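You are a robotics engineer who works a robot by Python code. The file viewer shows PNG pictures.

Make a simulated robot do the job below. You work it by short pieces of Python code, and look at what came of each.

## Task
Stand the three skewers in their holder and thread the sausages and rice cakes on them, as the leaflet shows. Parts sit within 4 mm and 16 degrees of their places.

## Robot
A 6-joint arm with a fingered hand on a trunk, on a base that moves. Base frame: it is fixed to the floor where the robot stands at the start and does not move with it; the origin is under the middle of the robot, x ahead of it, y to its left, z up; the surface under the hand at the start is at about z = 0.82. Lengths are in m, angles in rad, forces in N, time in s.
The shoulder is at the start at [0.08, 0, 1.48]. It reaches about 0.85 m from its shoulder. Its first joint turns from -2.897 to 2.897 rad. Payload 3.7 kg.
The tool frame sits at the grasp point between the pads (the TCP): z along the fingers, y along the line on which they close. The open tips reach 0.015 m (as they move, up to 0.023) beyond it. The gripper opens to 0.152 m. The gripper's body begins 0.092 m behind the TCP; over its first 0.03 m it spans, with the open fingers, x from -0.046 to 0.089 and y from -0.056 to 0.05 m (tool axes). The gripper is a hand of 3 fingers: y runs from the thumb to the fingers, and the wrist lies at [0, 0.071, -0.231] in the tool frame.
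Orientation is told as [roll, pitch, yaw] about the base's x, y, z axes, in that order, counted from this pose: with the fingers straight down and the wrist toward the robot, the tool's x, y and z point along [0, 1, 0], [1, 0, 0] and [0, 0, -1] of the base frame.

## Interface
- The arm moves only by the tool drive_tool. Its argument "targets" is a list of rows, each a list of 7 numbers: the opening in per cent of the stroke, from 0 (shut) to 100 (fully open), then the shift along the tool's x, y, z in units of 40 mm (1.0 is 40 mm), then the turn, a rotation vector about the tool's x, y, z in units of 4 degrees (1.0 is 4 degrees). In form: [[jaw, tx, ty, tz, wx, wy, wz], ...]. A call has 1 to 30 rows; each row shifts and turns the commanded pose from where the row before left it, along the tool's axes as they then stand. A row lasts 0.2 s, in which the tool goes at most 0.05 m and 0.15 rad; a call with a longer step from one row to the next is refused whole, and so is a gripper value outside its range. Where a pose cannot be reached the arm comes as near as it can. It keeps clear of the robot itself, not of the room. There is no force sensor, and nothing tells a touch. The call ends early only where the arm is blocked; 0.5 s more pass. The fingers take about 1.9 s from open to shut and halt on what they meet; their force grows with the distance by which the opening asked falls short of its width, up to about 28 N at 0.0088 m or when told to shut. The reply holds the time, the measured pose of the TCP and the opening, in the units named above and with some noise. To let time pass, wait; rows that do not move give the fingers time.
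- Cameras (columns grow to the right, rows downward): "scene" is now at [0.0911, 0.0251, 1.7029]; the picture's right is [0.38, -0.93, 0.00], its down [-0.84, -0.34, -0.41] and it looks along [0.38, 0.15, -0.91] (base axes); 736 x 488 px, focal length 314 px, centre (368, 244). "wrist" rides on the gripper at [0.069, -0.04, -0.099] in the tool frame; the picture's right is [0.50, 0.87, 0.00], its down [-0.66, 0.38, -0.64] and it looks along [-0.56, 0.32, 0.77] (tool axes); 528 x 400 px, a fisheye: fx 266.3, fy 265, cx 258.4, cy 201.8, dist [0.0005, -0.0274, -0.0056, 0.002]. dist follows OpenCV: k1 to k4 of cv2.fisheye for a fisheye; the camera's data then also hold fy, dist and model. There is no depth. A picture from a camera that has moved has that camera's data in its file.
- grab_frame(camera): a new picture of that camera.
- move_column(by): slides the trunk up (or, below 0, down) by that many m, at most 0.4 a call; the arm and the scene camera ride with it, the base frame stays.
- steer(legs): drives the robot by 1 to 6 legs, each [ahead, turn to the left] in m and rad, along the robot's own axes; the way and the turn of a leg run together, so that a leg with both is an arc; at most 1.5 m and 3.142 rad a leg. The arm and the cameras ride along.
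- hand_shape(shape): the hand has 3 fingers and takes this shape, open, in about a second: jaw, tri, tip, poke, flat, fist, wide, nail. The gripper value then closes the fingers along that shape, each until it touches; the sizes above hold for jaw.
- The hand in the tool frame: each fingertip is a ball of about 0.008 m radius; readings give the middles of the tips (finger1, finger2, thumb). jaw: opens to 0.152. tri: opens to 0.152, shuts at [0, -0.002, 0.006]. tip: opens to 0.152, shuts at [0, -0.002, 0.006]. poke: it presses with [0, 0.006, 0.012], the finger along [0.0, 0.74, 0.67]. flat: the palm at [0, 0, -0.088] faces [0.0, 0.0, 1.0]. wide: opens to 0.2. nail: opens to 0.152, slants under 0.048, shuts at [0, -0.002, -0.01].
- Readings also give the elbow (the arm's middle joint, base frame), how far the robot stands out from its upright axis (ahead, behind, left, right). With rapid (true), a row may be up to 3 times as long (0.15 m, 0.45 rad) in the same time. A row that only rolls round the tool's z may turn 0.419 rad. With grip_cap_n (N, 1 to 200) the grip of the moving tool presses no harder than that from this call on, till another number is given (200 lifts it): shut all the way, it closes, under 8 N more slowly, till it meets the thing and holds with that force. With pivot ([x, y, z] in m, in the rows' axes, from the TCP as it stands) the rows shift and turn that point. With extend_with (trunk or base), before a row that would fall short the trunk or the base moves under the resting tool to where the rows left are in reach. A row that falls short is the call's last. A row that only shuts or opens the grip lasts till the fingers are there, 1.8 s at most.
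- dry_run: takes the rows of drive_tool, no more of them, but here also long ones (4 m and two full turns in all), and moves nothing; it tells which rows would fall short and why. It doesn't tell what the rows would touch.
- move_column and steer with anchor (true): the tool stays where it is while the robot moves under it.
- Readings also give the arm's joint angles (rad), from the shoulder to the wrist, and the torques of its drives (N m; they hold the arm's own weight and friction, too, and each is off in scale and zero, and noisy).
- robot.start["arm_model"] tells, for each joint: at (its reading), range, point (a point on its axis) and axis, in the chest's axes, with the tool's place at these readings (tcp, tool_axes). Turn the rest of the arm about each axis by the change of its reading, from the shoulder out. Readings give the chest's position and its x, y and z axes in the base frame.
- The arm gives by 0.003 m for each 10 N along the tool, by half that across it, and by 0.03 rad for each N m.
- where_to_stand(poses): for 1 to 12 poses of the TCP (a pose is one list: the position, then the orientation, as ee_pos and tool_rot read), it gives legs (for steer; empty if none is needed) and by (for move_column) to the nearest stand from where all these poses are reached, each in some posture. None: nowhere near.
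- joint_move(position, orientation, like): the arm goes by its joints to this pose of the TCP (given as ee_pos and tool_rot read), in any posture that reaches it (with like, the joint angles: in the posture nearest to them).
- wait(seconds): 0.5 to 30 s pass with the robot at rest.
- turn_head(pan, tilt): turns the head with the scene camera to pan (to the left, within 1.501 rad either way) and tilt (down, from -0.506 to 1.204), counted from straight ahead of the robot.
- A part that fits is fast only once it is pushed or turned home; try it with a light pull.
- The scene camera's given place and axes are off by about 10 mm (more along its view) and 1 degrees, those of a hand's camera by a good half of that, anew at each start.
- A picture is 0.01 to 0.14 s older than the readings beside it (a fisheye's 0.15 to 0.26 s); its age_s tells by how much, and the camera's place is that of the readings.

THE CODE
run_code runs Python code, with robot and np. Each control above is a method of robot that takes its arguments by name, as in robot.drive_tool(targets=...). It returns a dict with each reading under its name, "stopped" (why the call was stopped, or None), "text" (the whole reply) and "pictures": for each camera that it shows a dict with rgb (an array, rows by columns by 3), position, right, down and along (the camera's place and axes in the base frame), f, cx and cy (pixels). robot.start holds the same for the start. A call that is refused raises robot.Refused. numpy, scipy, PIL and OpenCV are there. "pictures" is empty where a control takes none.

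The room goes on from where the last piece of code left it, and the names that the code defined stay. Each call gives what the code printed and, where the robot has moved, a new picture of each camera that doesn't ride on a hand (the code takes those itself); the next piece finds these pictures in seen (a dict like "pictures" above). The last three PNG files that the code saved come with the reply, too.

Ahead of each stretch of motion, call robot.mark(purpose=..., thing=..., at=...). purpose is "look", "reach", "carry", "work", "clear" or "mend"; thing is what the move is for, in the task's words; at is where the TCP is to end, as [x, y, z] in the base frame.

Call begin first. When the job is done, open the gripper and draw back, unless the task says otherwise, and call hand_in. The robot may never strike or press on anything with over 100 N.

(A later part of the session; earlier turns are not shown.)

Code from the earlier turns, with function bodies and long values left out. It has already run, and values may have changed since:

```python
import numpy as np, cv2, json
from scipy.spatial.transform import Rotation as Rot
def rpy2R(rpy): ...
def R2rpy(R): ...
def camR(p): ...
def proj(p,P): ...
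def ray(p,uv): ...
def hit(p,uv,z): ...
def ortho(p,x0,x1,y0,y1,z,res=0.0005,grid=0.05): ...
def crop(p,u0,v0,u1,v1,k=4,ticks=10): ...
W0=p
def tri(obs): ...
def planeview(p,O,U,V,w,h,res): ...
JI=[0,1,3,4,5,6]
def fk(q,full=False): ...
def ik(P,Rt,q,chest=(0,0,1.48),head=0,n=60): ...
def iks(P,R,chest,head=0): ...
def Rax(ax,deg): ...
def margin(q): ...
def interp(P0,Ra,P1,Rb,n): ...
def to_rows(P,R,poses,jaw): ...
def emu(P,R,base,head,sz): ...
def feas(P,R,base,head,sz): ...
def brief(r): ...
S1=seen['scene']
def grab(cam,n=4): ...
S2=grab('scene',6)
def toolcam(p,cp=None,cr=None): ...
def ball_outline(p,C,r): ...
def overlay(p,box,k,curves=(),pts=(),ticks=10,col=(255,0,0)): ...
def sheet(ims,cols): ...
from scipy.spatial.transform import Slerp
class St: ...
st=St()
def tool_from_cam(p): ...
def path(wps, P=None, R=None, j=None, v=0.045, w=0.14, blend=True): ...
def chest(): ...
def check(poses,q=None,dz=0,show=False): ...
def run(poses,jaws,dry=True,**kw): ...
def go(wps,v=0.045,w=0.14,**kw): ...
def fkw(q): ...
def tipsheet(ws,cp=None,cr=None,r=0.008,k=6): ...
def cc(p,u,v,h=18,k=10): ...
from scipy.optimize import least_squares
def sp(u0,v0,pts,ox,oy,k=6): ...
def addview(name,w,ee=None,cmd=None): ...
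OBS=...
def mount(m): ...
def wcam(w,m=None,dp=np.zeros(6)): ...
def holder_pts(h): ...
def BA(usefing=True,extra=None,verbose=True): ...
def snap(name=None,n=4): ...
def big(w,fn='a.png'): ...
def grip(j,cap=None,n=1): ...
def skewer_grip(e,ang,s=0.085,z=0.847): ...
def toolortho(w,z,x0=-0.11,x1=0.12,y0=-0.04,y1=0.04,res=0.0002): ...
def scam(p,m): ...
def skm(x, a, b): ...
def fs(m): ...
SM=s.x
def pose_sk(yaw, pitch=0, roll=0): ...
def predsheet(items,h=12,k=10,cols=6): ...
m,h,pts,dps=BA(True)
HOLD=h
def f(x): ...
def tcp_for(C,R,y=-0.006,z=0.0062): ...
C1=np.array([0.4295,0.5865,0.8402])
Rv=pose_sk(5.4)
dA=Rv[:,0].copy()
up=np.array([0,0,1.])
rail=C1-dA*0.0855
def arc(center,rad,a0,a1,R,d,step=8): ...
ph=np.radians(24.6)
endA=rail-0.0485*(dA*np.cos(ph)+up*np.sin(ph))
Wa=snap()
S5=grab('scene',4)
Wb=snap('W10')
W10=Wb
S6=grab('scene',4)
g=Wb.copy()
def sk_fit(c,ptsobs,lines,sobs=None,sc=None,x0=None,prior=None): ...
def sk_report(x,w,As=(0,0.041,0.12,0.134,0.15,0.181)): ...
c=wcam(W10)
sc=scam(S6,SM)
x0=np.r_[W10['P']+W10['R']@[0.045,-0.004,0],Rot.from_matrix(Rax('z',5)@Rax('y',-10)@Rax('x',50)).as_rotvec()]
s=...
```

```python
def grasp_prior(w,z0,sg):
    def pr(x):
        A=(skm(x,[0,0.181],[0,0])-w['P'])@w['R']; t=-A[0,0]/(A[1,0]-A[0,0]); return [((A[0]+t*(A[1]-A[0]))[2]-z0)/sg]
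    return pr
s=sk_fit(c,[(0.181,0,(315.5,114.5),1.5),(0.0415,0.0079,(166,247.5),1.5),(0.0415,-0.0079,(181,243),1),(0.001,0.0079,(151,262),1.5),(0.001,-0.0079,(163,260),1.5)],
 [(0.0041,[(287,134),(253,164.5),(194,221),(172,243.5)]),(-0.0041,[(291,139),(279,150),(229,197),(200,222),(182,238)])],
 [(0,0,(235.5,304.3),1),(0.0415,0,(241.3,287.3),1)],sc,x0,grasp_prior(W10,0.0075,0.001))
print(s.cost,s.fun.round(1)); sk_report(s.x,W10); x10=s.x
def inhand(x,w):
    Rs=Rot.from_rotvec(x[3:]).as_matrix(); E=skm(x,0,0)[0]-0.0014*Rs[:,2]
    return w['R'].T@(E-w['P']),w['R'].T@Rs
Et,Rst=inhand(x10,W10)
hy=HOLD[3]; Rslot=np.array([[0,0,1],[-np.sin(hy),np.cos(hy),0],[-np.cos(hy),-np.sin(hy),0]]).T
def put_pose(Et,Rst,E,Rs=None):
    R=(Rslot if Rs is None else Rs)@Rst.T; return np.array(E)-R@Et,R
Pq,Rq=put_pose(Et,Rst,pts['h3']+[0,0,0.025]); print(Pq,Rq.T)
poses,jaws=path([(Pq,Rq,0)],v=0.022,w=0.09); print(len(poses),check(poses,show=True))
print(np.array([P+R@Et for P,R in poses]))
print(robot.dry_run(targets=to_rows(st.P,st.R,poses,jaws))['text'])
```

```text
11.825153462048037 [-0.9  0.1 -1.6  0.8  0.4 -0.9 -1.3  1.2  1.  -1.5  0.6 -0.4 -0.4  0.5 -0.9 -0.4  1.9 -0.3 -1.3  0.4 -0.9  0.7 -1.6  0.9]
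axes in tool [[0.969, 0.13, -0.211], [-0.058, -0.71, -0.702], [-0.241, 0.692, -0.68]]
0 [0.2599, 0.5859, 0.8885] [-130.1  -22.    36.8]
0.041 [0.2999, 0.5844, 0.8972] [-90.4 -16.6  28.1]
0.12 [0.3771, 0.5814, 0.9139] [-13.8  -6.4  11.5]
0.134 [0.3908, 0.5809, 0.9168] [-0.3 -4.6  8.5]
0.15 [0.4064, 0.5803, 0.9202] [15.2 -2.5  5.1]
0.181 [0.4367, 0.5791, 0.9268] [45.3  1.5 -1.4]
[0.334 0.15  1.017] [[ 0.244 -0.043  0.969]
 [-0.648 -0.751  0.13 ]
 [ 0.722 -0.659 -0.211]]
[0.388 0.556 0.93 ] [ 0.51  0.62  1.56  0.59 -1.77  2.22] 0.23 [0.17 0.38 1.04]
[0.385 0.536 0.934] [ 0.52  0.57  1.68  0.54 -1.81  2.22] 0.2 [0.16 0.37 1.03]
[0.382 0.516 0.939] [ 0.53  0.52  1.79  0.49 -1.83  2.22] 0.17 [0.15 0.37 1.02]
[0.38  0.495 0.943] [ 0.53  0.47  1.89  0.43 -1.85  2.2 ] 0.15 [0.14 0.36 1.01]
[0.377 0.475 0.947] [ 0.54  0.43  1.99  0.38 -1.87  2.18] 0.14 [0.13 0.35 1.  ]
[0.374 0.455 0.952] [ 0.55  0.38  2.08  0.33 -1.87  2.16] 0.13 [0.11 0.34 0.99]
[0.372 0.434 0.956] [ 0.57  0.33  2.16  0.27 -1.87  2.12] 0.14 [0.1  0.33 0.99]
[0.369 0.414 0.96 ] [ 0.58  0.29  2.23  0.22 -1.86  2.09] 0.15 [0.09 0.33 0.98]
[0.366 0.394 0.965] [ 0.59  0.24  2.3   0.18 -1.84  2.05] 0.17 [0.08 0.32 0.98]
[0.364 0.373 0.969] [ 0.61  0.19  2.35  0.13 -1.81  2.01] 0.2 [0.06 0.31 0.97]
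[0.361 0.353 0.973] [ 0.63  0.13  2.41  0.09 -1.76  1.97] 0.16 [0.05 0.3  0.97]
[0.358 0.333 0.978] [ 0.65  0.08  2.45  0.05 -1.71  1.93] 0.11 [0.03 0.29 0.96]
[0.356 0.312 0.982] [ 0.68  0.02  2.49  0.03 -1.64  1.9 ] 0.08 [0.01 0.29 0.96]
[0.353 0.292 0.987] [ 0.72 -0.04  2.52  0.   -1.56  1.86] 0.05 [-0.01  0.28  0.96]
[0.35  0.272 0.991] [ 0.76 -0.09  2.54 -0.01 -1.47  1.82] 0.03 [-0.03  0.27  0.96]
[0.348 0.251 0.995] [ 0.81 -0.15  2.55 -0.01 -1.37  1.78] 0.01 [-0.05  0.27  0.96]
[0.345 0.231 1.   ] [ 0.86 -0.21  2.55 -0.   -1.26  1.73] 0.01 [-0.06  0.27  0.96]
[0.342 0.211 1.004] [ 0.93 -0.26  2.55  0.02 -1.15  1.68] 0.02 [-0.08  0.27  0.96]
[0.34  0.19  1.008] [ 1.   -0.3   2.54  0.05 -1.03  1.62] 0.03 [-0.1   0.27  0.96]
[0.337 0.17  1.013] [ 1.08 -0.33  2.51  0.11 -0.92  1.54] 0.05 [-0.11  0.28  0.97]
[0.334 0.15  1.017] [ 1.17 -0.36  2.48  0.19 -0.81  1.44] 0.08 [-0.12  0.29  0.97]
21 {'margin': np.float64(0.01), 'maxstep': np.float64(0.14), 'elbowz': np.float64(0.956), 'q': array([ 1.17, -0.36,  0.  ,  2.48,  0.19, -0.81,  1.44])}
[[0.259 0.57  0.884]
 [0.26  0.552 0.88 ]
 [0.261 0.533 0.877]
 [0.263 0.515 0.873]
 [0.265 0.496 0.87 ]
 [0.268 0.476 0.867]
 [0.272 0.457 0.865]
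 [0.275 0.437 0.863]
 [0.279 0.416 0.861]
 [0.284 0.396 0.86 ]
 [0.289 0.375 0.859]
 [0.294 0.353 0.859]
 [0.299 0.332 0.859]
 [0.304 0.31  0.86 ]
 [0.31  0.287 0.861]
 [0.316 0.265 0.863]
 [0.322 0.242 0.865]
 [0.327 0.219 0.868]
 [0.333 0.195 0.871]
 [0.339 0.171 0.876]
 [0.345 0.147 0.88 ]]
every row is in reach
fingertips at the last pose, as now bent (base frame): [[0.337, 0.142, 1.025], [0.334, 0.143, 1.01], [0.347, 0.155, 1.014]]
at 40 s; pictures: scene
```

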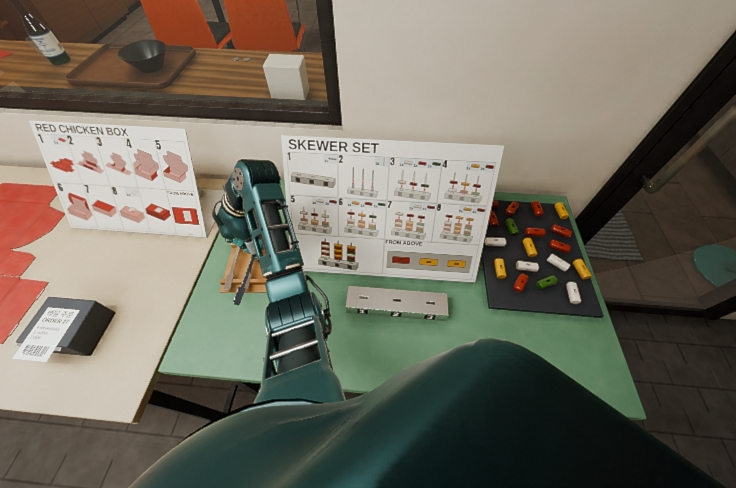

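```python
def column(by,**kw):
    r=robot.move_column(by=by,**kw); st.last=r
    if not kw.get('anchor'): st.P=st.P+[0,0,by]
    print('column t',r['time'],r['stopped'],'err mm',((np.array(r['ee_pos'])-st.P)*1000).round(1),r['chest position'],'gap',r['finger_gap']); return r
Pq,Rq=put_pose(Et,Rst,pts['h3']+[0,0,0.03])
robot.mark(purpose='carry',thing='skewer',at=(Pq-[0,0,0.06]).tolist())
column(0.06)
Rmid=Slerp([0,1],Rot.from_matrix([st.R,Rq]))(0.6).as_matrix()
poses,jaws=path([([0.355,0.40,1.015],Rmid,0),(Pq,Rq,0)],v=0.022,w=0.10); ck=check(poses); print(len(poses),ck)
zE=np.array([P+R@Et for P,R in poses]); print(zE[:,2])
if ck['margin']>0.05 and zE[:,2].min()>0.873 and st.last['finger_gap']>0.004:
    run(poses,jaws); st.last=robot.wait(seconds=0.5); print(st.last['fingertips'],st.last['finger_gap'])
W11=snap('W11'); big(W11); S7=grab('scene',4); crop(S7,330,200,480,330,8).save('b.png')
```

```text
column t 41.5 None err mm [-0.2  0.  -0.6] [-0.0715, 0.2056, 1.3591] gap 0.0094
21 {'margin': np.float64(0.15), 'maxstep': np.float64(0.17), 'elbowz': np.float64(1.016), 'q': array([ 1.16, -0.42,  0.  ,  2.3 ,  0.25, -0.57,  1.37])}
[0.94  0.932 0.925 0.918 0.912 0.906 0.901 0.897 0.894 0.892 0.89  0.888 0.886 0.885 0.884 0.884 0.883 0.883 0.884 0.884 0.885]
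t 46.0 cmd [0.3342, 0.1495, 1.022] err mm [0.8 1.2 0.4] rot [ 0.003 -0.001  0.001] gap 0.0
[[0.0068, 0.0046, 0.0068], [-0.006, 0.0026, 0.0067], [-0.0006, -0.008, 0.0074]] 0.0
at 47 s; pictures: scene, a.png, b.png
```

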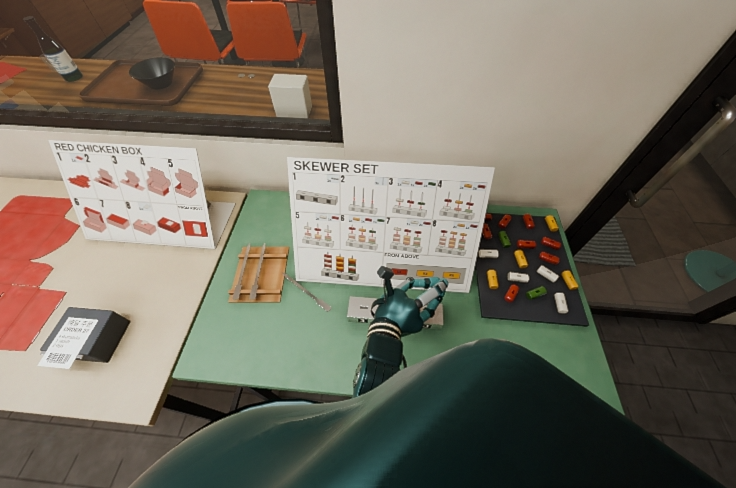

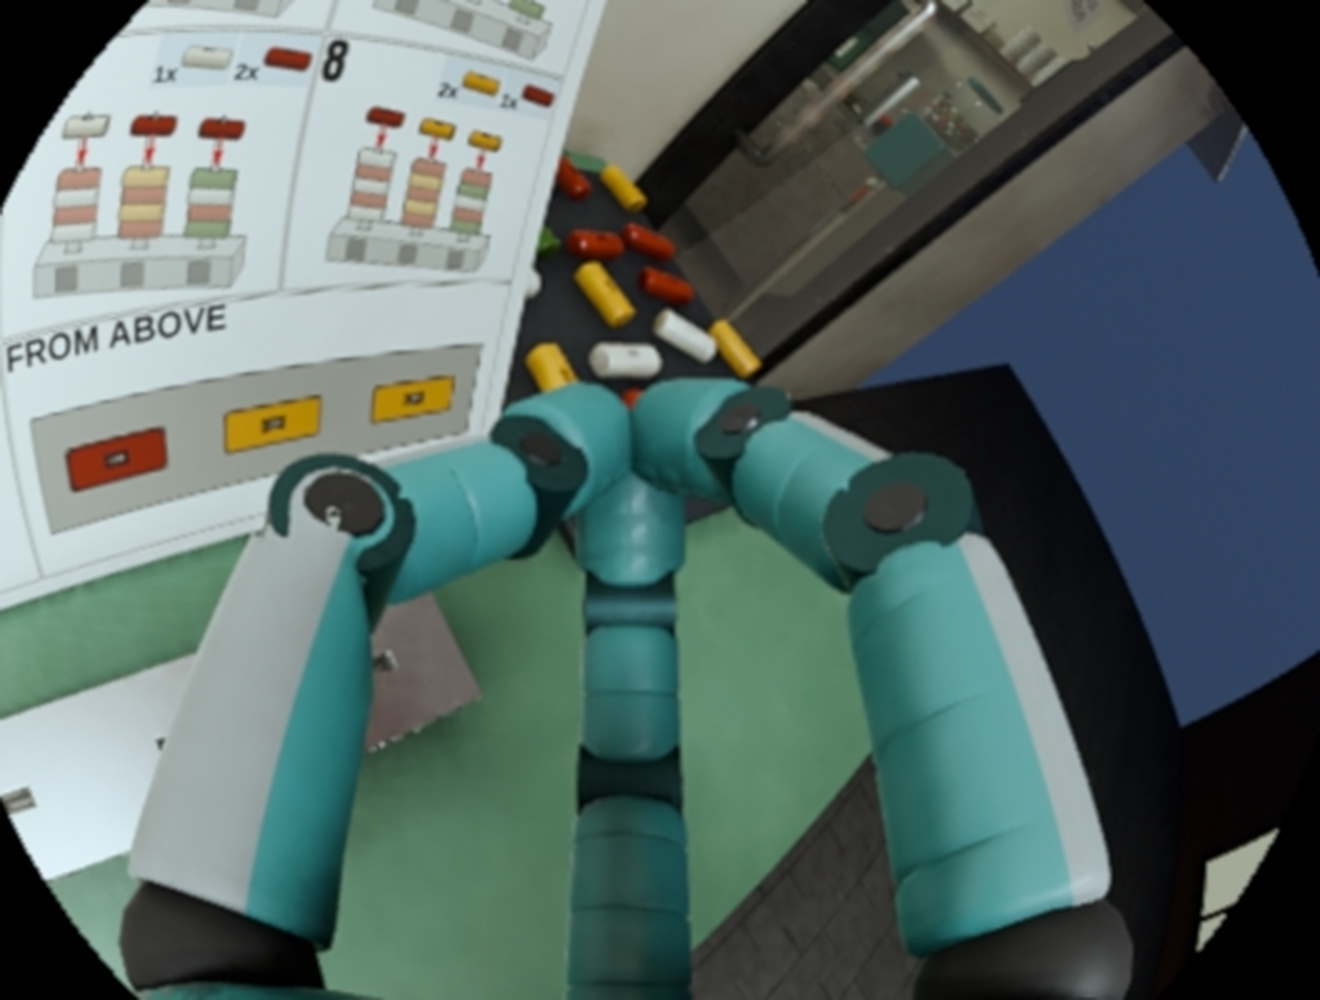

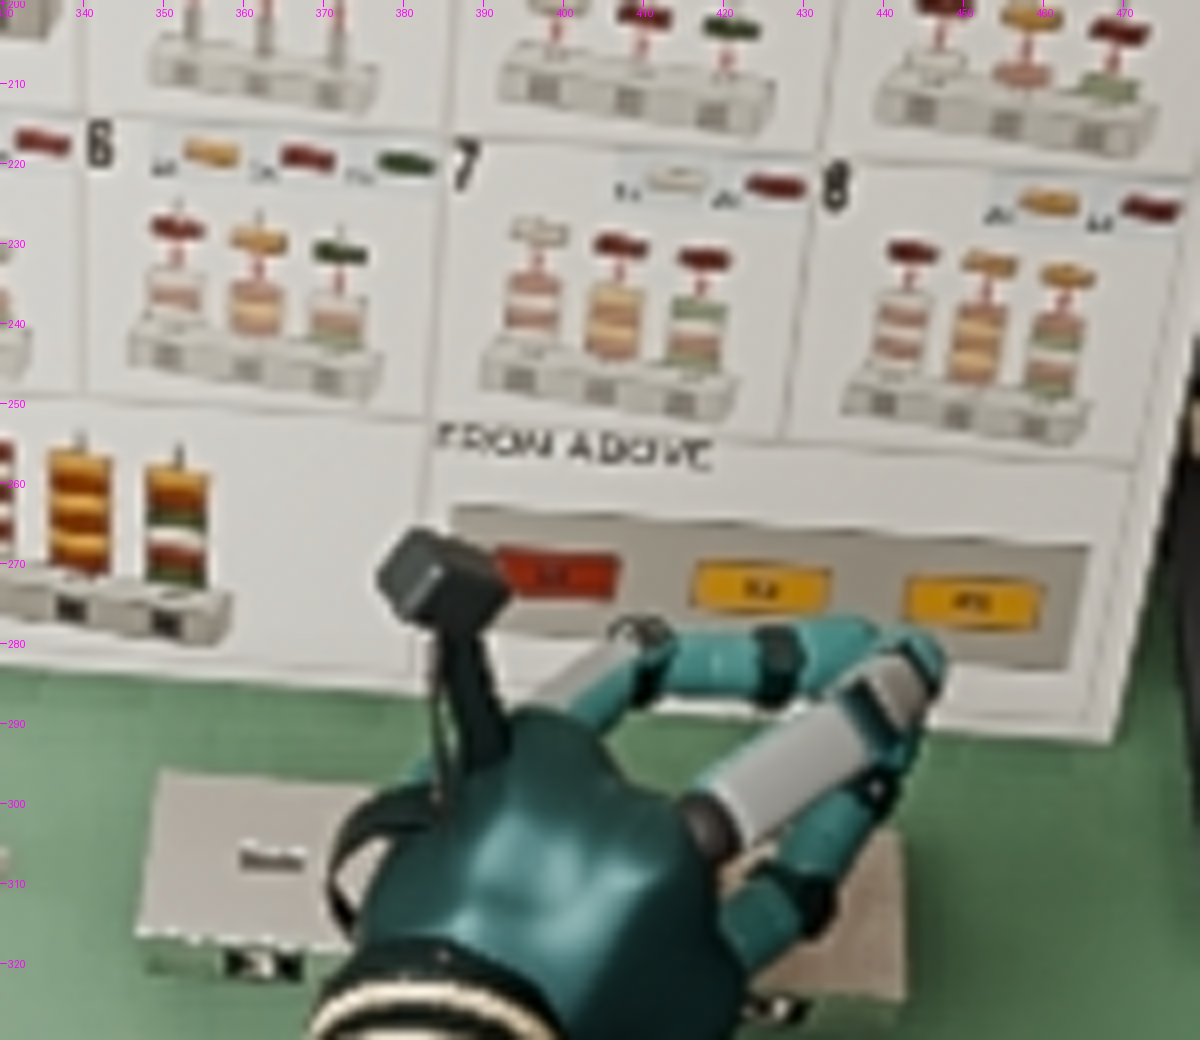

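```python
sc=scam(S7,SM)
ortho(sc,0.22,0.55,0.30,0.72,0.821,0.0003,0.02).save('a.png')
predsheet([('W11','hFR'),('W11','hBR'),('W11','h3'),('W11','h1')],h=16,k=10,cols=4).save('b.png')
```

```text
at 47 s; pictures: a.png, b.png
```

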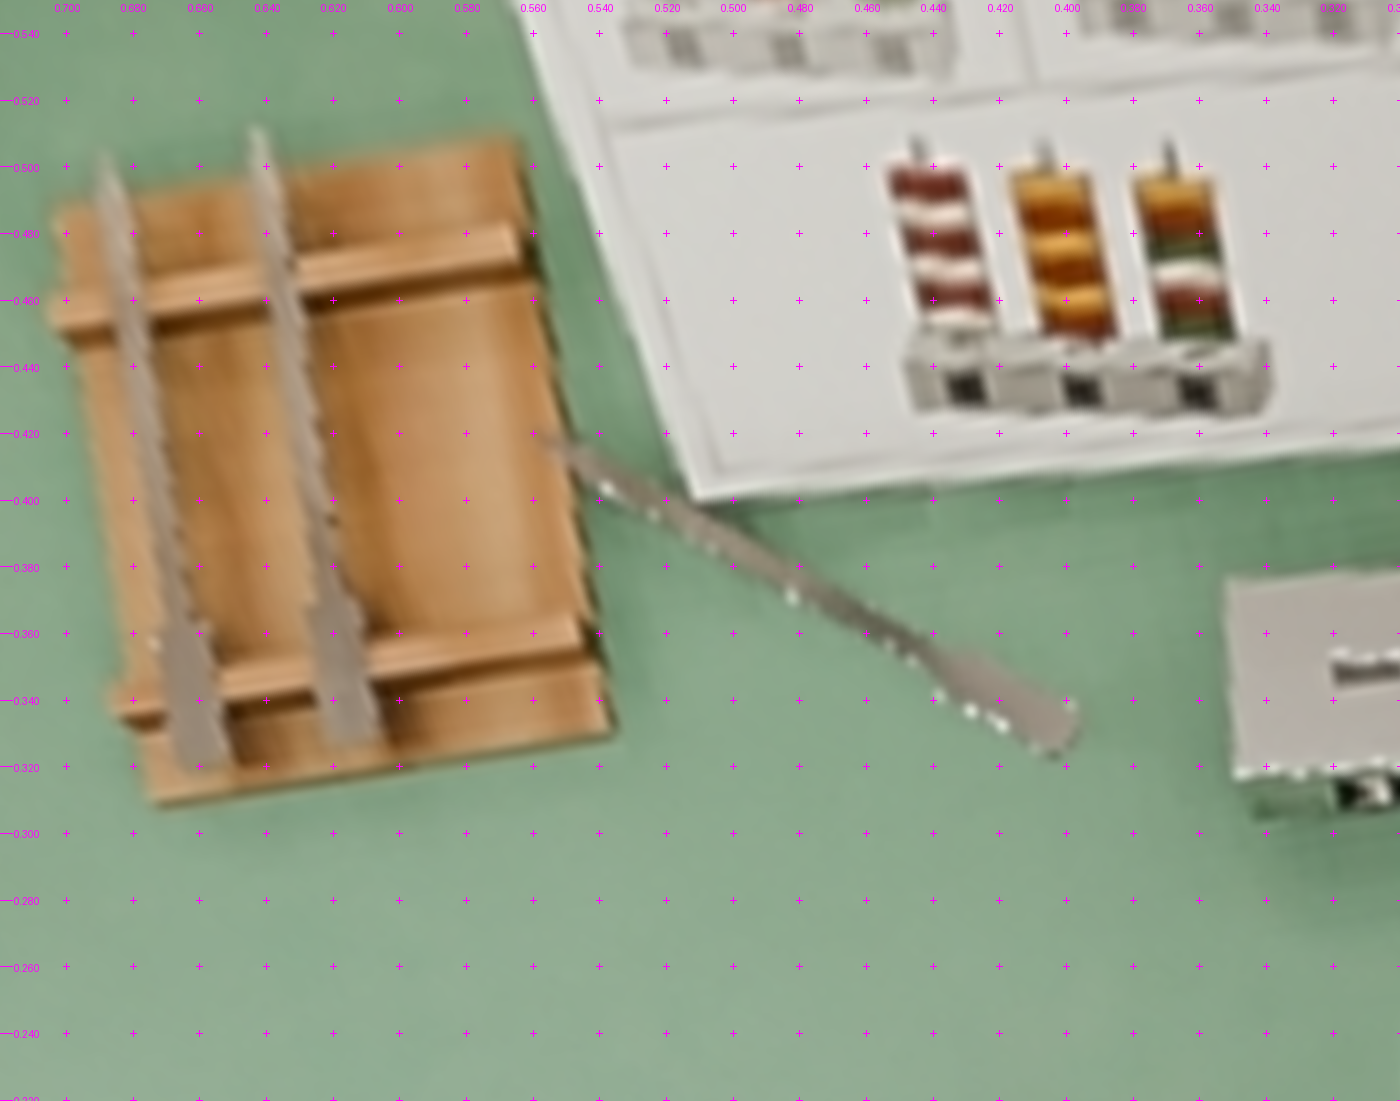

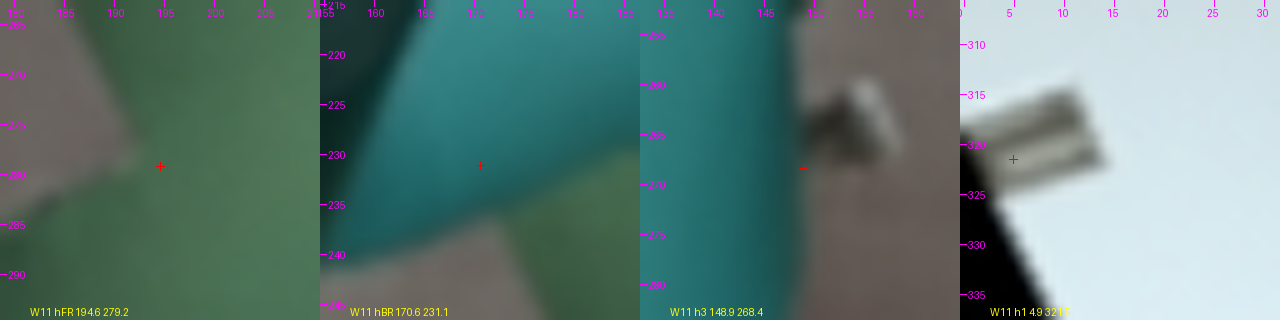

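```python
OBS['W11']=dict(hFR=(192.7,278.2),h3=(148,266.5),h1=(4.5,320.3))
for k in ('W5','W7'): OBS.pop(k,None)
m,h,pts,dps=BA(True); MOUNT=m; HOLD=h; print({k:pts[k].round(4).tolist() for k in ('bFR','rFa','sA1','h1','h2','h3')})
robot.mark(purpose='mend',thing='dropped skewer',at=[0.34,0.417,0.83])
r=robot.hand_shape(shape='nail'); st.last=r; st.jaw=100; print(r['text'])
Rn_=pose_sk(61); Pn_=np.array([0.325,0.41,0.93])
poses,jaws=path([([0.32,0.30,0.99],Slerp([0,1],Rot.from_matrix([st.R,Rn_]))(0.6).as_matrix(),50),(Pn_,Rn_,19)],v=0.04,w=0.13); print(len(poses),check(poses,show=True))
print(robot.dry_run(targets=to_rows(st.P,st.R,poses,jaws))['text'])
```

```text
cost 22.3 mount mm/mrad [-3.426  5.64   4.802 -1.731  3.506  0.988] sd [0.737 0.659 1.083 2.644 2.314 1.959]
holder [0.3409, 0.2281, 0.8559, 0.0628, 0.2395, 0.0561, 0.0802] sd [0.68  1.036 1.448 3.329 1.069 0.738 0.5  ]
finger [ 9.892  1.81  -0.294]
W2 [-0.1  0.2  0.1  3.1  0.5  1.1] rms 0.35 worst h1 1.0
W3 [-0.  -0.2 -0.4 -1.3 -0.7  1. ] rms 0.27 worst hFL 0.7
W0 [ 0.   0.  -0.1  0.1 -0.3  0.3] rms 0.32 worst h2 0.6
W1 [-0.  -0.1  0.1 -0.1 -0.5 -0.7] rms 0.22 worst lBL 0.5
W4 [ 0.2 -0.1 -0.3 -0.4 -0.2 -1. ] rms 0.13 worst sC2 0.2
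W6 [ 0.   0.1  0.3  0.1 -0.1 -0.5] rms 0.11 worst rFa 0.2
W11 [-0.2  0.1  0.2  0.1  0.4  0.1] rms 0.31 worst hFR 0.5
{'bFR': [0.509, 0.564, 0.8231], 'rFa': [0.4739, 0.559, 0.8386], 'sA1': [0.3683, 0.5718, 0.8414], 'h1': [0.3359, 0.3081, 0.8559], 'h2': [0.3409, 0.2281, 0.8559], 'h3': [0.346, 0.1481, 0.8559]}
time: 47.4
ee_pos: [0.3352, 0.1512, 1.0226]
tool_rot: [1.355, -0.128, -2.282]
finger_gap: 0.1407
shape: nail
fingertips: [[0.0697, 0.0404, 0.0081], [-0.069, 0.0397, 0.0076], [0.0002, -0.0816, 0.0065]]
joint angles: [1.166, -0.415, 0.0, 2.3, 0.255, -0.578, 1.36]
joint torques: [1.05, 0.46, -0.53, 3.77, -0.01, 0.73, -0.46]
elbow: [-0.1314, 0.2884, 1.0329]
trunk travel left (down, up): [-0.72, 0.12]
robot x, y, heading: [-0.0742, 0.2068, 1.001]
stands out: [0.268, 0.268, 0.304, 0.403]
chest position: [-0.0717, 0.2056, 1.3591]
chest axes: [[0.5384, 0.8427, 0.0], [-0.8427, 0.5384, 0.0], [0.0, 0.0, 1.0]]
head pan, tilt: [-0.85, 0.949]
[0.333 0.165 1.019] [ 1.18 -0.42  2.36  0.33 -0.75  1.27] 0.2 [-0.13  0.29  1.03]
[0.331 0.181 1.015] [ 1.19 -0.4   2.41  0.38 -0.94  1.22] 0.15 [-0.13  0.29  1.03]
[0.33  0.197 1.012] [ 1.2  -0.37  2.46  0.41 -1.13  1.2 ] 0.11 [-0.12  0.29  1.03]
[0.328 0.212 1.009] [ 1.19 -0.32  2.49  0.44 -1.32  1.19] 0.08 [-0.1   0.29  1.02]
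[0.327 0.228 1.005] [ 1.18 -0.26  2.51  0.46 -1.5   1.19] 0.06 [-0.08  0.28  1.02]
[0.325 0.244 1.002] [ 1.16 -0.19  2.52  0.48 -1.68  1.21] 0.05 [-0.06  0.28  1.02]
[0.324 0.259 0.999] [ 1.13 -0.12  2.51  0.51 -1.84  1.24] 0.06 [-0.03  0.27  1.02]
[0.322 0.275 0.995] [ 1.1  -0.05  2.48  0.55 -1.99  1.27] 0.02 [-0.01  0.27  1.02]
[0.321 0.291 0.992] [ 1.06  0.03  2.44  0.6  -2.01  1.3 ] -1 [0.02 0.27 1.02]
[0.32  0.307 0.986] [ 1.03  0.1   2.39  0.66 -2.01  1.34] -1 [0.04 0.27 1.02]
[0.321 0.324 0.977] [ 1.    0.17  2.31  0.71 -2.01  1.36] -1 [0.06 0.27 1.03]
[0.322 0.341 0.968] [ 0.96  0.23  2.22  0.76 -2.01  1.38] -1 [0.08 0.28 1.03]
[0.323 0.358 0.958] [ 0.93  0.29  2.1   0.8  -2.01  1.39] -1 [0.1  0.28 1.04]
[0.323 0.376 0.949] [ 0.89  0.36  1.97  0.82 -2.01  1.38] -1 [0.12 0.29 1.05]
[0.324 0.393 0.939] [ 0.85  0.42  1.82  0.83 -2.01  1.35] -1 [0.14 0.3  1.06]
[0.325 0.41  0.93 ] [ 0.81  0.49  1.65  0.82 -2.01  1.3 ] -1 [0.16 0.31 1.07]
16 {'margin': -1, 'maxstep': np.float64(0.19), 'elbowz': np.float64(1.016), 'q': array([ 0.81,  0.49,  0.  ,  1.65,  0.82, -2.01,  1.3 ])}
would fall short: row 9, 10, 11, 12, 13, 14, 15, 16 (row 9: joint 5 at its end (1 is at the shoulder); short by 0.011 m and 0.105 rad; no clear posture reaches the last pose from here; with extend_with the robot looks for a place from which the rows are in reach)
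fingertips at the last pose, as now bent (base frame): [[0.398, 0.453, 0.923], [0.328, 0.327, 0.924], [0.255, 0.45, 0.923]]
at 48 s; pictures: scene
```

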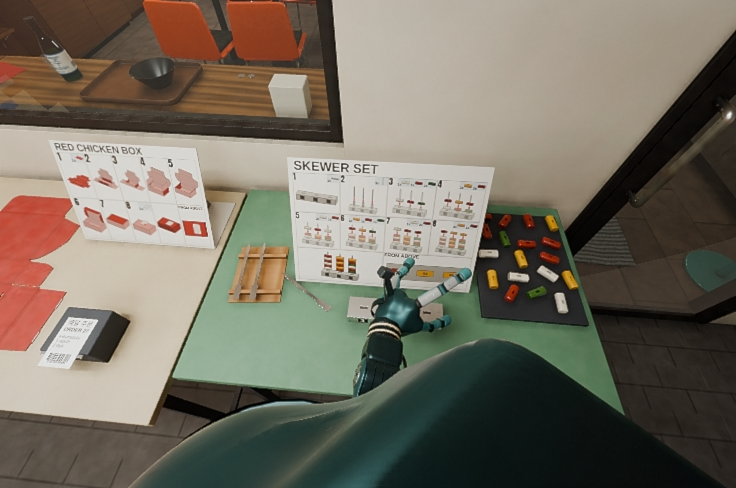

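```python
c,h=chest()
for dz in (0,0.04,0.08,0.12):
    out=[]
    for P in ([0.335,0.415,0.89],[0.34,0.417,0.825],[0.30,0.42,0.825]):
        q,e=ik(P,Rn_,[0.81,0.3,0,1.4,0.82,-1.8,1.3],c+[0,0,dz],h); out.append((q[JI].round(2).tolist(),round(margin(q),2) if e<1e-3 else -1))
    print(dz,out)
for P in ([0.335,0.415,0.89],[0.34,0.417,0.825]): print([q[JI].round(2) for q in iks(P,pose_sk(61-180),c,h)])
```

```text
0 [([0.77, 0.46, 1.49, 0.68, -2.01, 1.13], -1), ([0.75, 0.45, 1.21, 0.55, -2.01, 0.94], -1), ([0.72, 0.33, 1.42, 0.59, -2.01, 1.02], -1)]
0.04 [([0.76, 0.44, 1.35, 0.59, -2.01, 1.01], -1), ([0.75, 0.47, 1.02, 0.5, -1.99, 0.85], np.float64(0.02)), ([0.72, 0.33, 1.25, 0.54, -2.01, 0.93], -1)]
0.08 [([0.75, 0.44, 1.18, 0.53, -2.01, 0.91], -1), ([0.75, 0.53, 0.76, 0.47, -1.81, 0.75], np.float64(0.2)), ([0.72, 0.36, 1.05, 0.5, -1.9, 0.83], np.float64(0.11))]
0.12 [([0.75, 0.46, 0.98, 0.49, -1.94, 0.82], np.float64(0.06)), ([0.75, 0.76, 0.1, 0.46, -1.42, 0.56], -1), ([0.72, 0.44, 0.76, 0.48, -1.71, 0.73], np.float64(0.3))]
[array([ 0.47,  0.2 ,  1.85, -0.59, -1.63, -2.27])]
[array([ 0.47,  0.17,  1.64, -0.59, -1.43, -2.14])]
at 48 s; pictures: none, as the robot has not moved
```

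```python
column(0.095)
Rn_=pose_sk(61,5); Pn_=np.array([0.325,0.41,0.885])
poses,jaws=path([([0.32,0.31,0.98],Slerp([0,1],Rot.from_matrix([st.R,Rn_]))(0.55).as_matrix(),19),(Pn_,Rn_,19)],v=0.04,w=0.13); ck=check(poses); print(len(poses),ck)
run(poses,jaws)
st.last=robot.wait(seconds=0.5); print(st.last['fingertips'],st.last['finger_gap'])
W12=snap('W12'); big(W12); S8=grab('scene',4); crop(S8,250,220,400,350,8).save('b.png')
```

```text
column t 49.4 None err mm [ 1.6  0.9 -0.7] [-0.0715, 0.2062, 1.455] gap 0.1519
16 {'margin': -1, 'maxstep': np.float64(0.21), 'elbowz': np.float64(1.112), 'q': array([ 0.8 ,  0.36,  0.  ,  1.22,  0.55, -2.01,  0.82])}
DRY would fall short: row 15, 16 (row 15: joint 5 at its end (1 is at the shoulder); short by 0.006 m and 0.052 rad; no clear posture reaches the last pose from here; it does with the tool turned by [0.227, -0.122, 0.0] rad about the base axes; with extend_with the robot looks for a place from which the rows are in reach)
fingertips at the last pose, as now bent (base frame): [[0.399, 0.455, 0.884], [0.328, 0.327, 0.873], [0.252, 0.453, 0.879]]
Traceback (most recent call last):
  File "code43", line 5, in <module>
    run(poses,jaws)
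    ~~~^^^^^^^^^^^^
  File "code14", line 36, in run
    if 'would fall short' in t: print('DRY',t); raise RuntimeError('dry run')
                                                ^^^^^^^^^^^^^^^^^^^^^^^^^^^^^
RuntimeError: dry run
at 49 s; pictures: scene
```

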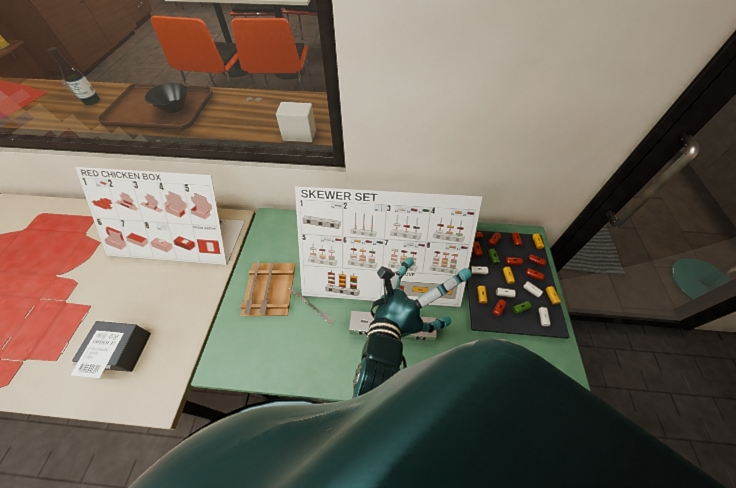

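```python
Rn_=pose_sk(61,0,-12); Pn_=np.array([0.328,0.415,0.875])
poses,jaws=path([([0.32,0.32,0.98],Slerp([0,1],Rot.from_matrix([st.R,Rn_]))(0.55).as_matrix(),19),(Pn_,Rn_,19)],v=0.035,w=0.13); ck=check(poses); print(len(poses),ck)
run(poses,jaws)
st.last=robot.wait(seconds=0.5); print(st.last['fingertips'],st.last['finger_gap'])
W12=snap('W12'); big(W12); S8=grab('scene',4); crop(S8,250,220,400,350,8).save('b.png')
```

```text
15 {'margin': np.float64(0.08), 'maxstep': np.float64(0.2), 'elbowz': np.float64(1.112), 'q': array([ 0.66,  0.3 ,  0.  ,  1.31,  0.38, -1.93,  0.92])}
t 53.0 cmd [0.328, 0.415, 0.875] err mm [0.3 1.2 0.2] rot [-0.004  0.001  0.002] gap 0.0288
[[0.0189, 0.0105, -0.0103], [-0.0205, 0.0108, -0.009], [-0.0002, -0.023, -0.0098]] 0.0288
at 54 s; pictures: scene, a.png, b.png
```

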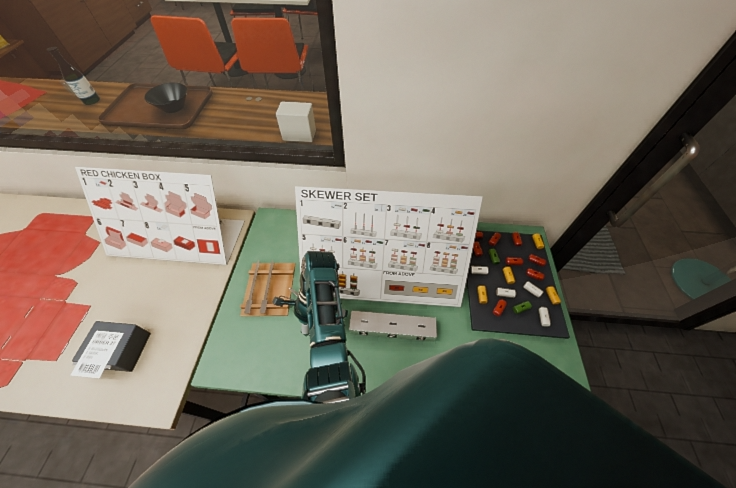

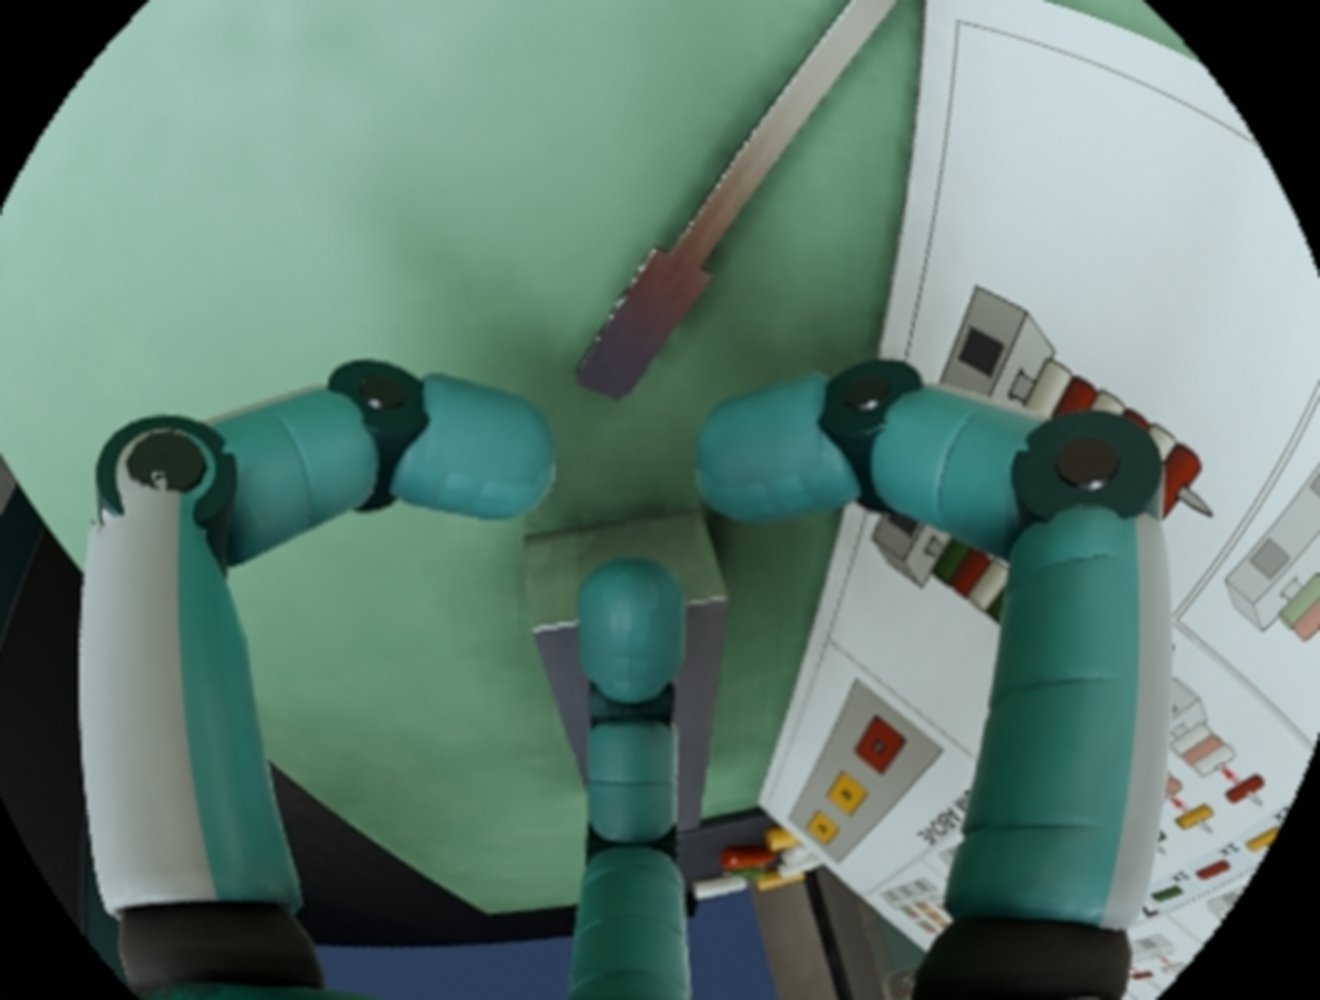

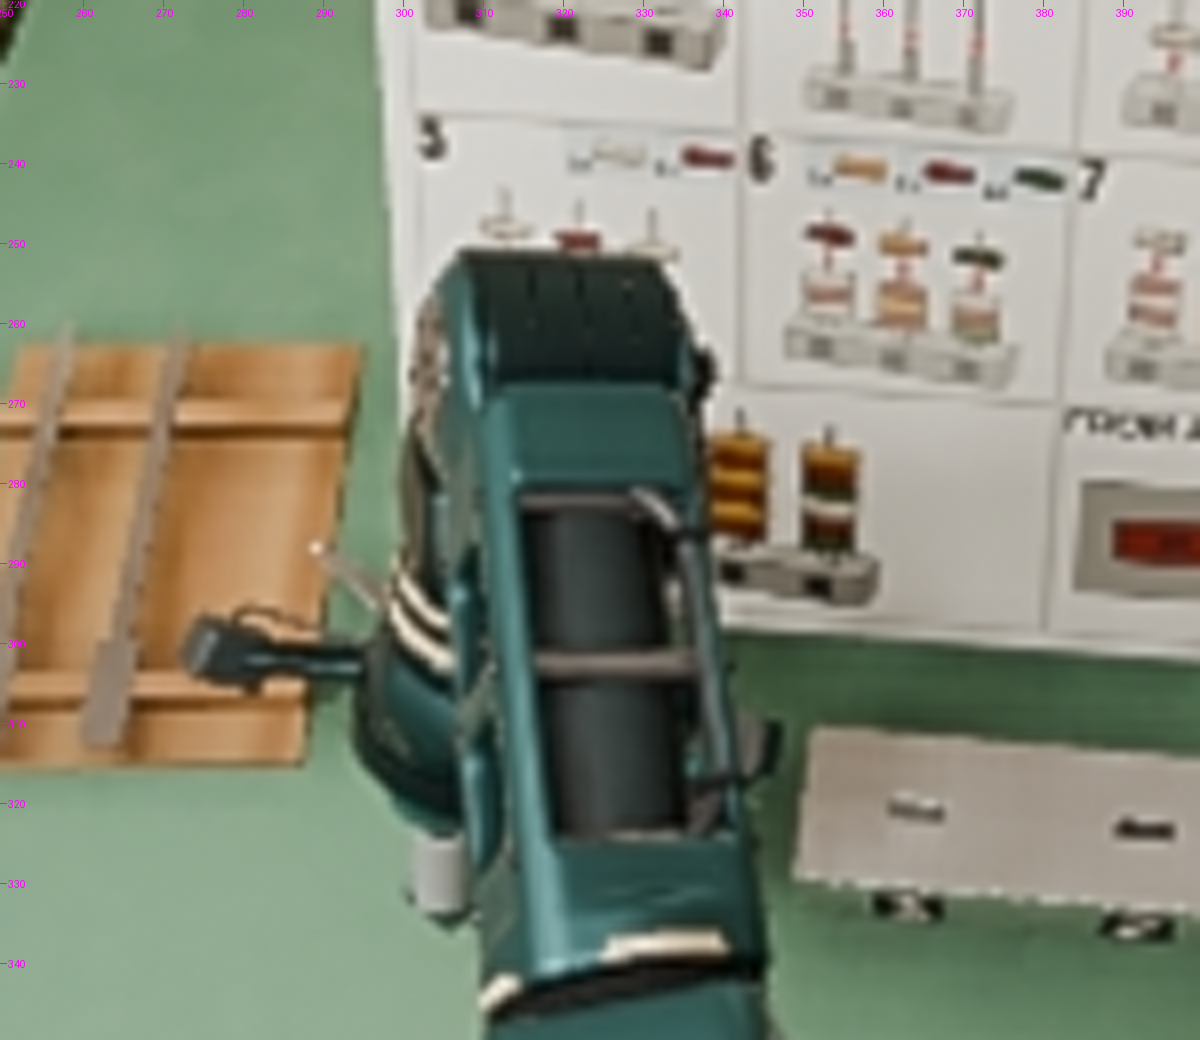

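```python
sheet([cc(W12,214,218),cc(W12,216,250),cc(W12,280,208),cc(W12,288,238),cc(W12,240,153),cc(W12,273,103),cc(W12,305,320),cc(W12,372,10)],4).save('a.png')
c=wcam(W12); print(proj(c,np.array([pts['hFL'],pts['hBL']])))
ortho(c,0.30,0.42,0.38,0.53,0.821,0.00015,0.01).save('b.png')
```

```text
[[212.993 251.059]
 [292.116 237.61 ]]
at 54 s; pictures: a.png, b.png
```

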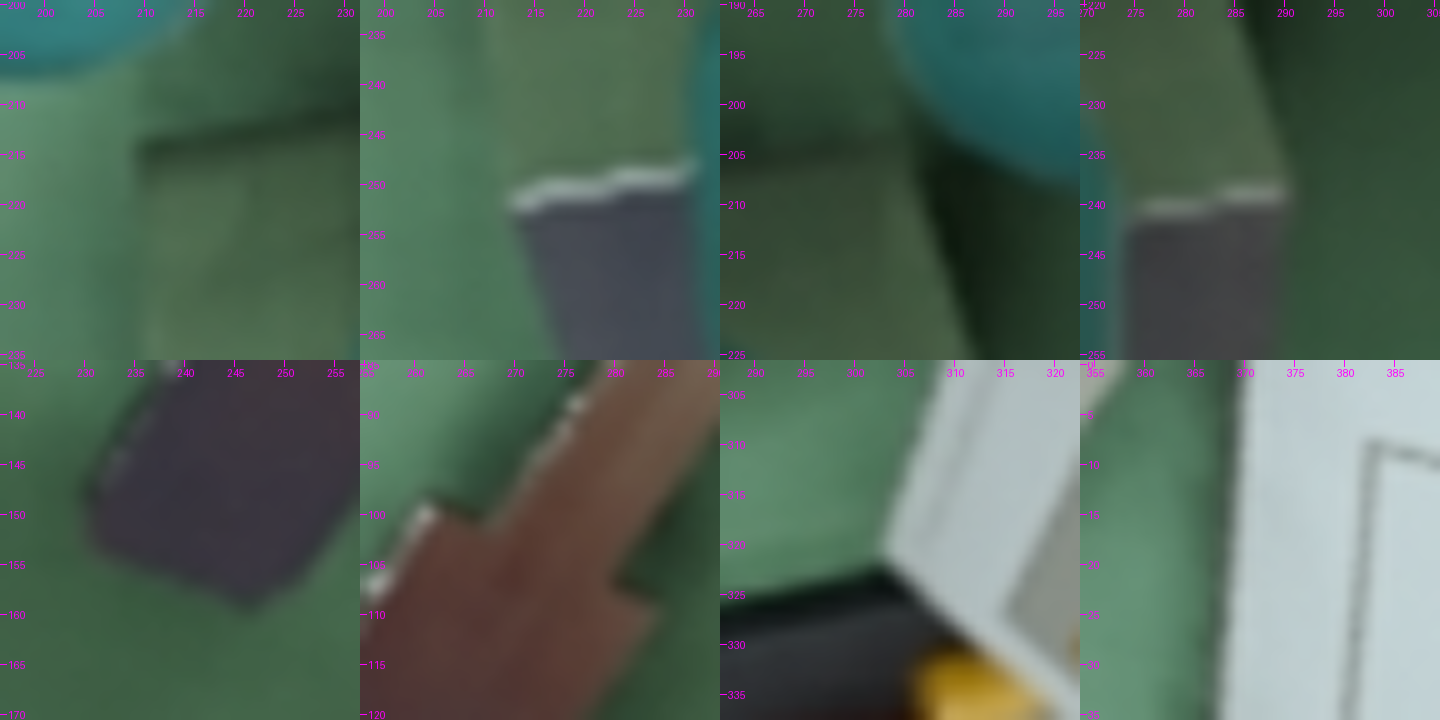

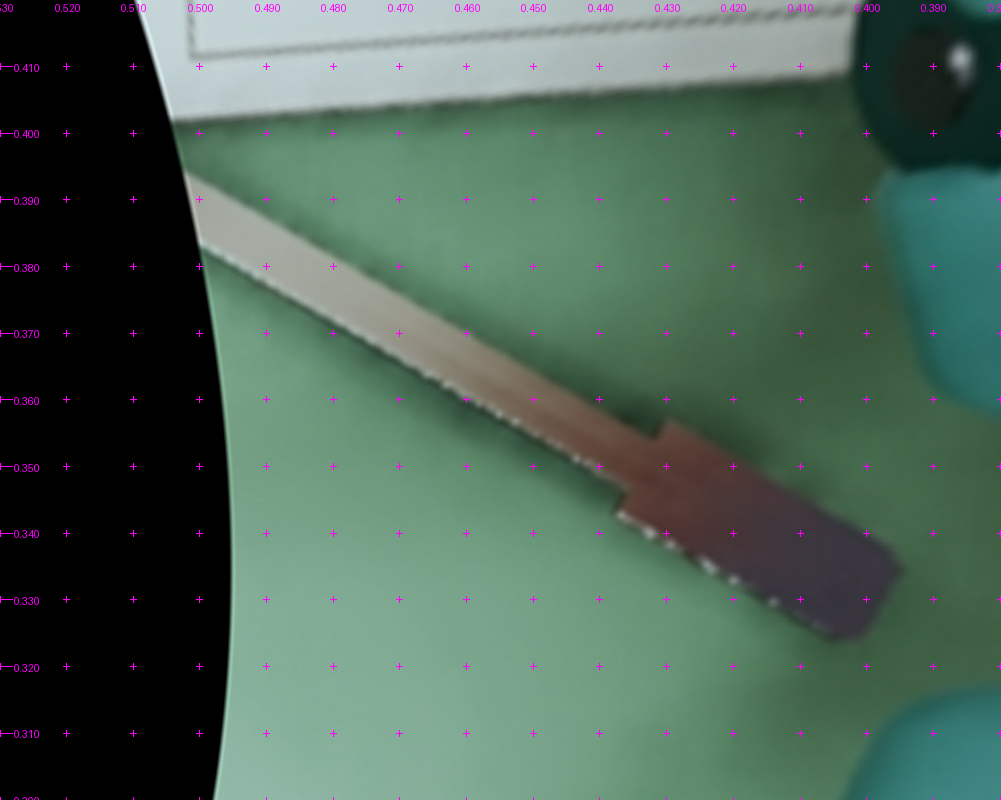

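```python
OBS['W12']=dict(hFL=(212.4,251.8),hBL=(290.6,238.8))
m,h,pts,dps=BA(True,verbose=False); MOUNT=m; HOLD=h; print(m*1000,h.round(4).tolist(),dps['W12']*1000)
c=wcam(W12,dp=dps['W12'])
for n,uv in (('hFL',(210.3,214.5)),('hBL',(280.3,203.3))):
    zs=np.arange(0.81,0.83,0.0002); e=np.linalg.norm(proj(c,np.c_[np.tile(pts[n][:2],(len(zs),1)),zs])-uv,axis=1); print(n,zs[e.argmin()],e.min())
tc=toolcam(W12,*mount(MOUNT))
def onplane(c,uv,n,d): r_=ray(c,uv); return c['position']+r_*((d-c['position']@n)/(r_@n))
for nm,uv,o in (('nail PIP',(66,184),0.0125),('nail DIP',(153,157),0.010),('jaw27 PIP',(77,186),0.0125),('jaw27 DIP',(161,157),0.01),('shut PIP',(140,202),0.0125),('shut DIP',(217,179),0.01)):
    print(nm,onplane(tc,uv,np.array([1,0,0.]),o))
# leaflet plane
S2c=scam(S2,SM)
LF={k:tri(v)[0] for k,v in dict(TR=[(S2c,(503.7,145.7)),(wcam(W0),(218,353))],BR=[(S2c,(475.3,281.7)),(c,(303,322))],TL=[(S2c,(281.3,135.3)),(scam(S1,SM),(631,211))]).items()}; LF['BL']=pts['lBL']; print(LF)
```

```text
[-3.392  5.707  4.935 -1.277  3.238  0.731] [0.3407, 0.2278, 0.8558, 0.0632, 0.2393, 0.0557, 0.0802] [ 0.372  0.262 -0.144  0.154  0.032  0.353]
hFL 0.8207999999999989 1.2713975839806029
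hBL 0.8209999999999988 1.0459404344737155
nail PIP [ 0.012 -0.062 -0.048]
nail DIP [ 0.01  -0.044 -0.018]
jaw27 PIP [ 0.013 -0.058 -0.047]
jaw27 DIP [ 0.01  -0.042 -0.016]
shut PIP [ 0.012 -0.04  -0.043]
shut DIP [ 0.01  -0.02  -0.014]
{'TR': array([0.606, 0.044, 1.119]), 'BR': array([0.435, 0.03 , 0.827]), 'TL': array([0.571, 0.522, 1.119]), 'BL': array([0.4  , 0.512, 0.826])}
at 54 s; pictures: none, as the robot has not moved
```

```python
c=wcam(W12,dp=dps['W12'])
e_=hit(c,(238.3,156.8),0.8225); s_=hit(c,(273.7,104.3),0.8235); d_=(s_-e_); d_[2]=0; print(e_,s_,np.linalg.norm(d_),np.degrees(np.arctan2(d_[1],d_[0]))); d_/=np.linalg.norm(d_)
Rh=pose_sk(1); lone=Rax('z',-29)@np.array([1,0,0.])
Ph=e_+d_*0.0225-lone*0.0047; Ph[2]=0.8175; print(Ph)
robot.mark(purpose='mend',thing='dropped skewer',at=Ph.tolist())
poses,jaws=path([(Ph+[0,0,0.022],Rh,26,0.02),(Ph,Rh,26,0.007)],w=0.14); print(check(poses)); run(poses,jaws)
print(st.last['fingertips'],st.last['joint torques'])
grip(0,5)
st.last=robot.wait(seconds=0.5); print(st.last['fingertips'],st.last['finger_gap'],st.last['ee_pos'])
W13=snap('W13'); big(W13)
```

```text
[0.329 0.399 0.823] [0.35  0.435 0.824] 0.041752403546658705 60.30766432816368
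[0.336 0.421 0.818]
{'margin': np.float64(0.14), 'maxstep': np.float64(0.1), 'elbowz': np.float64(1.133), 'q': array([ 0.79,  0.27,  0.  ,  1.1 ,  0.72, -1.29,  1.58])}
t 56.1 cmd [0.3364, 0.4208, 0.8175] err mm [2.1 1.6 0.1] rot [ 0.004  0.    -0.005] gap 0.0383
[[0.0239, 0.0141, -0.0099], [-0.0239, 0.0142, -0.0107], [0.0, -0.0276, -0.0098]] [1.16, 7.15, -0.7, 2.64, 0.63, 0.06, -0.31]
grip t 56.8 gap 0.0277 tips [[0.0184, 0.0106, -0.0099], [-0.0185, 0.0111, -0.0099], [-0.0004, -0.0209, -0.01]] None
[[0.0164, 0.011, -0.0096], [-0.0168, 0.0098, -0.0093], [0.0001, -0.0164, -0.0099]] 0.0206 [0.3367, 0.4224, 0.8188]
at 57 s; pictures: scene, a.png
```

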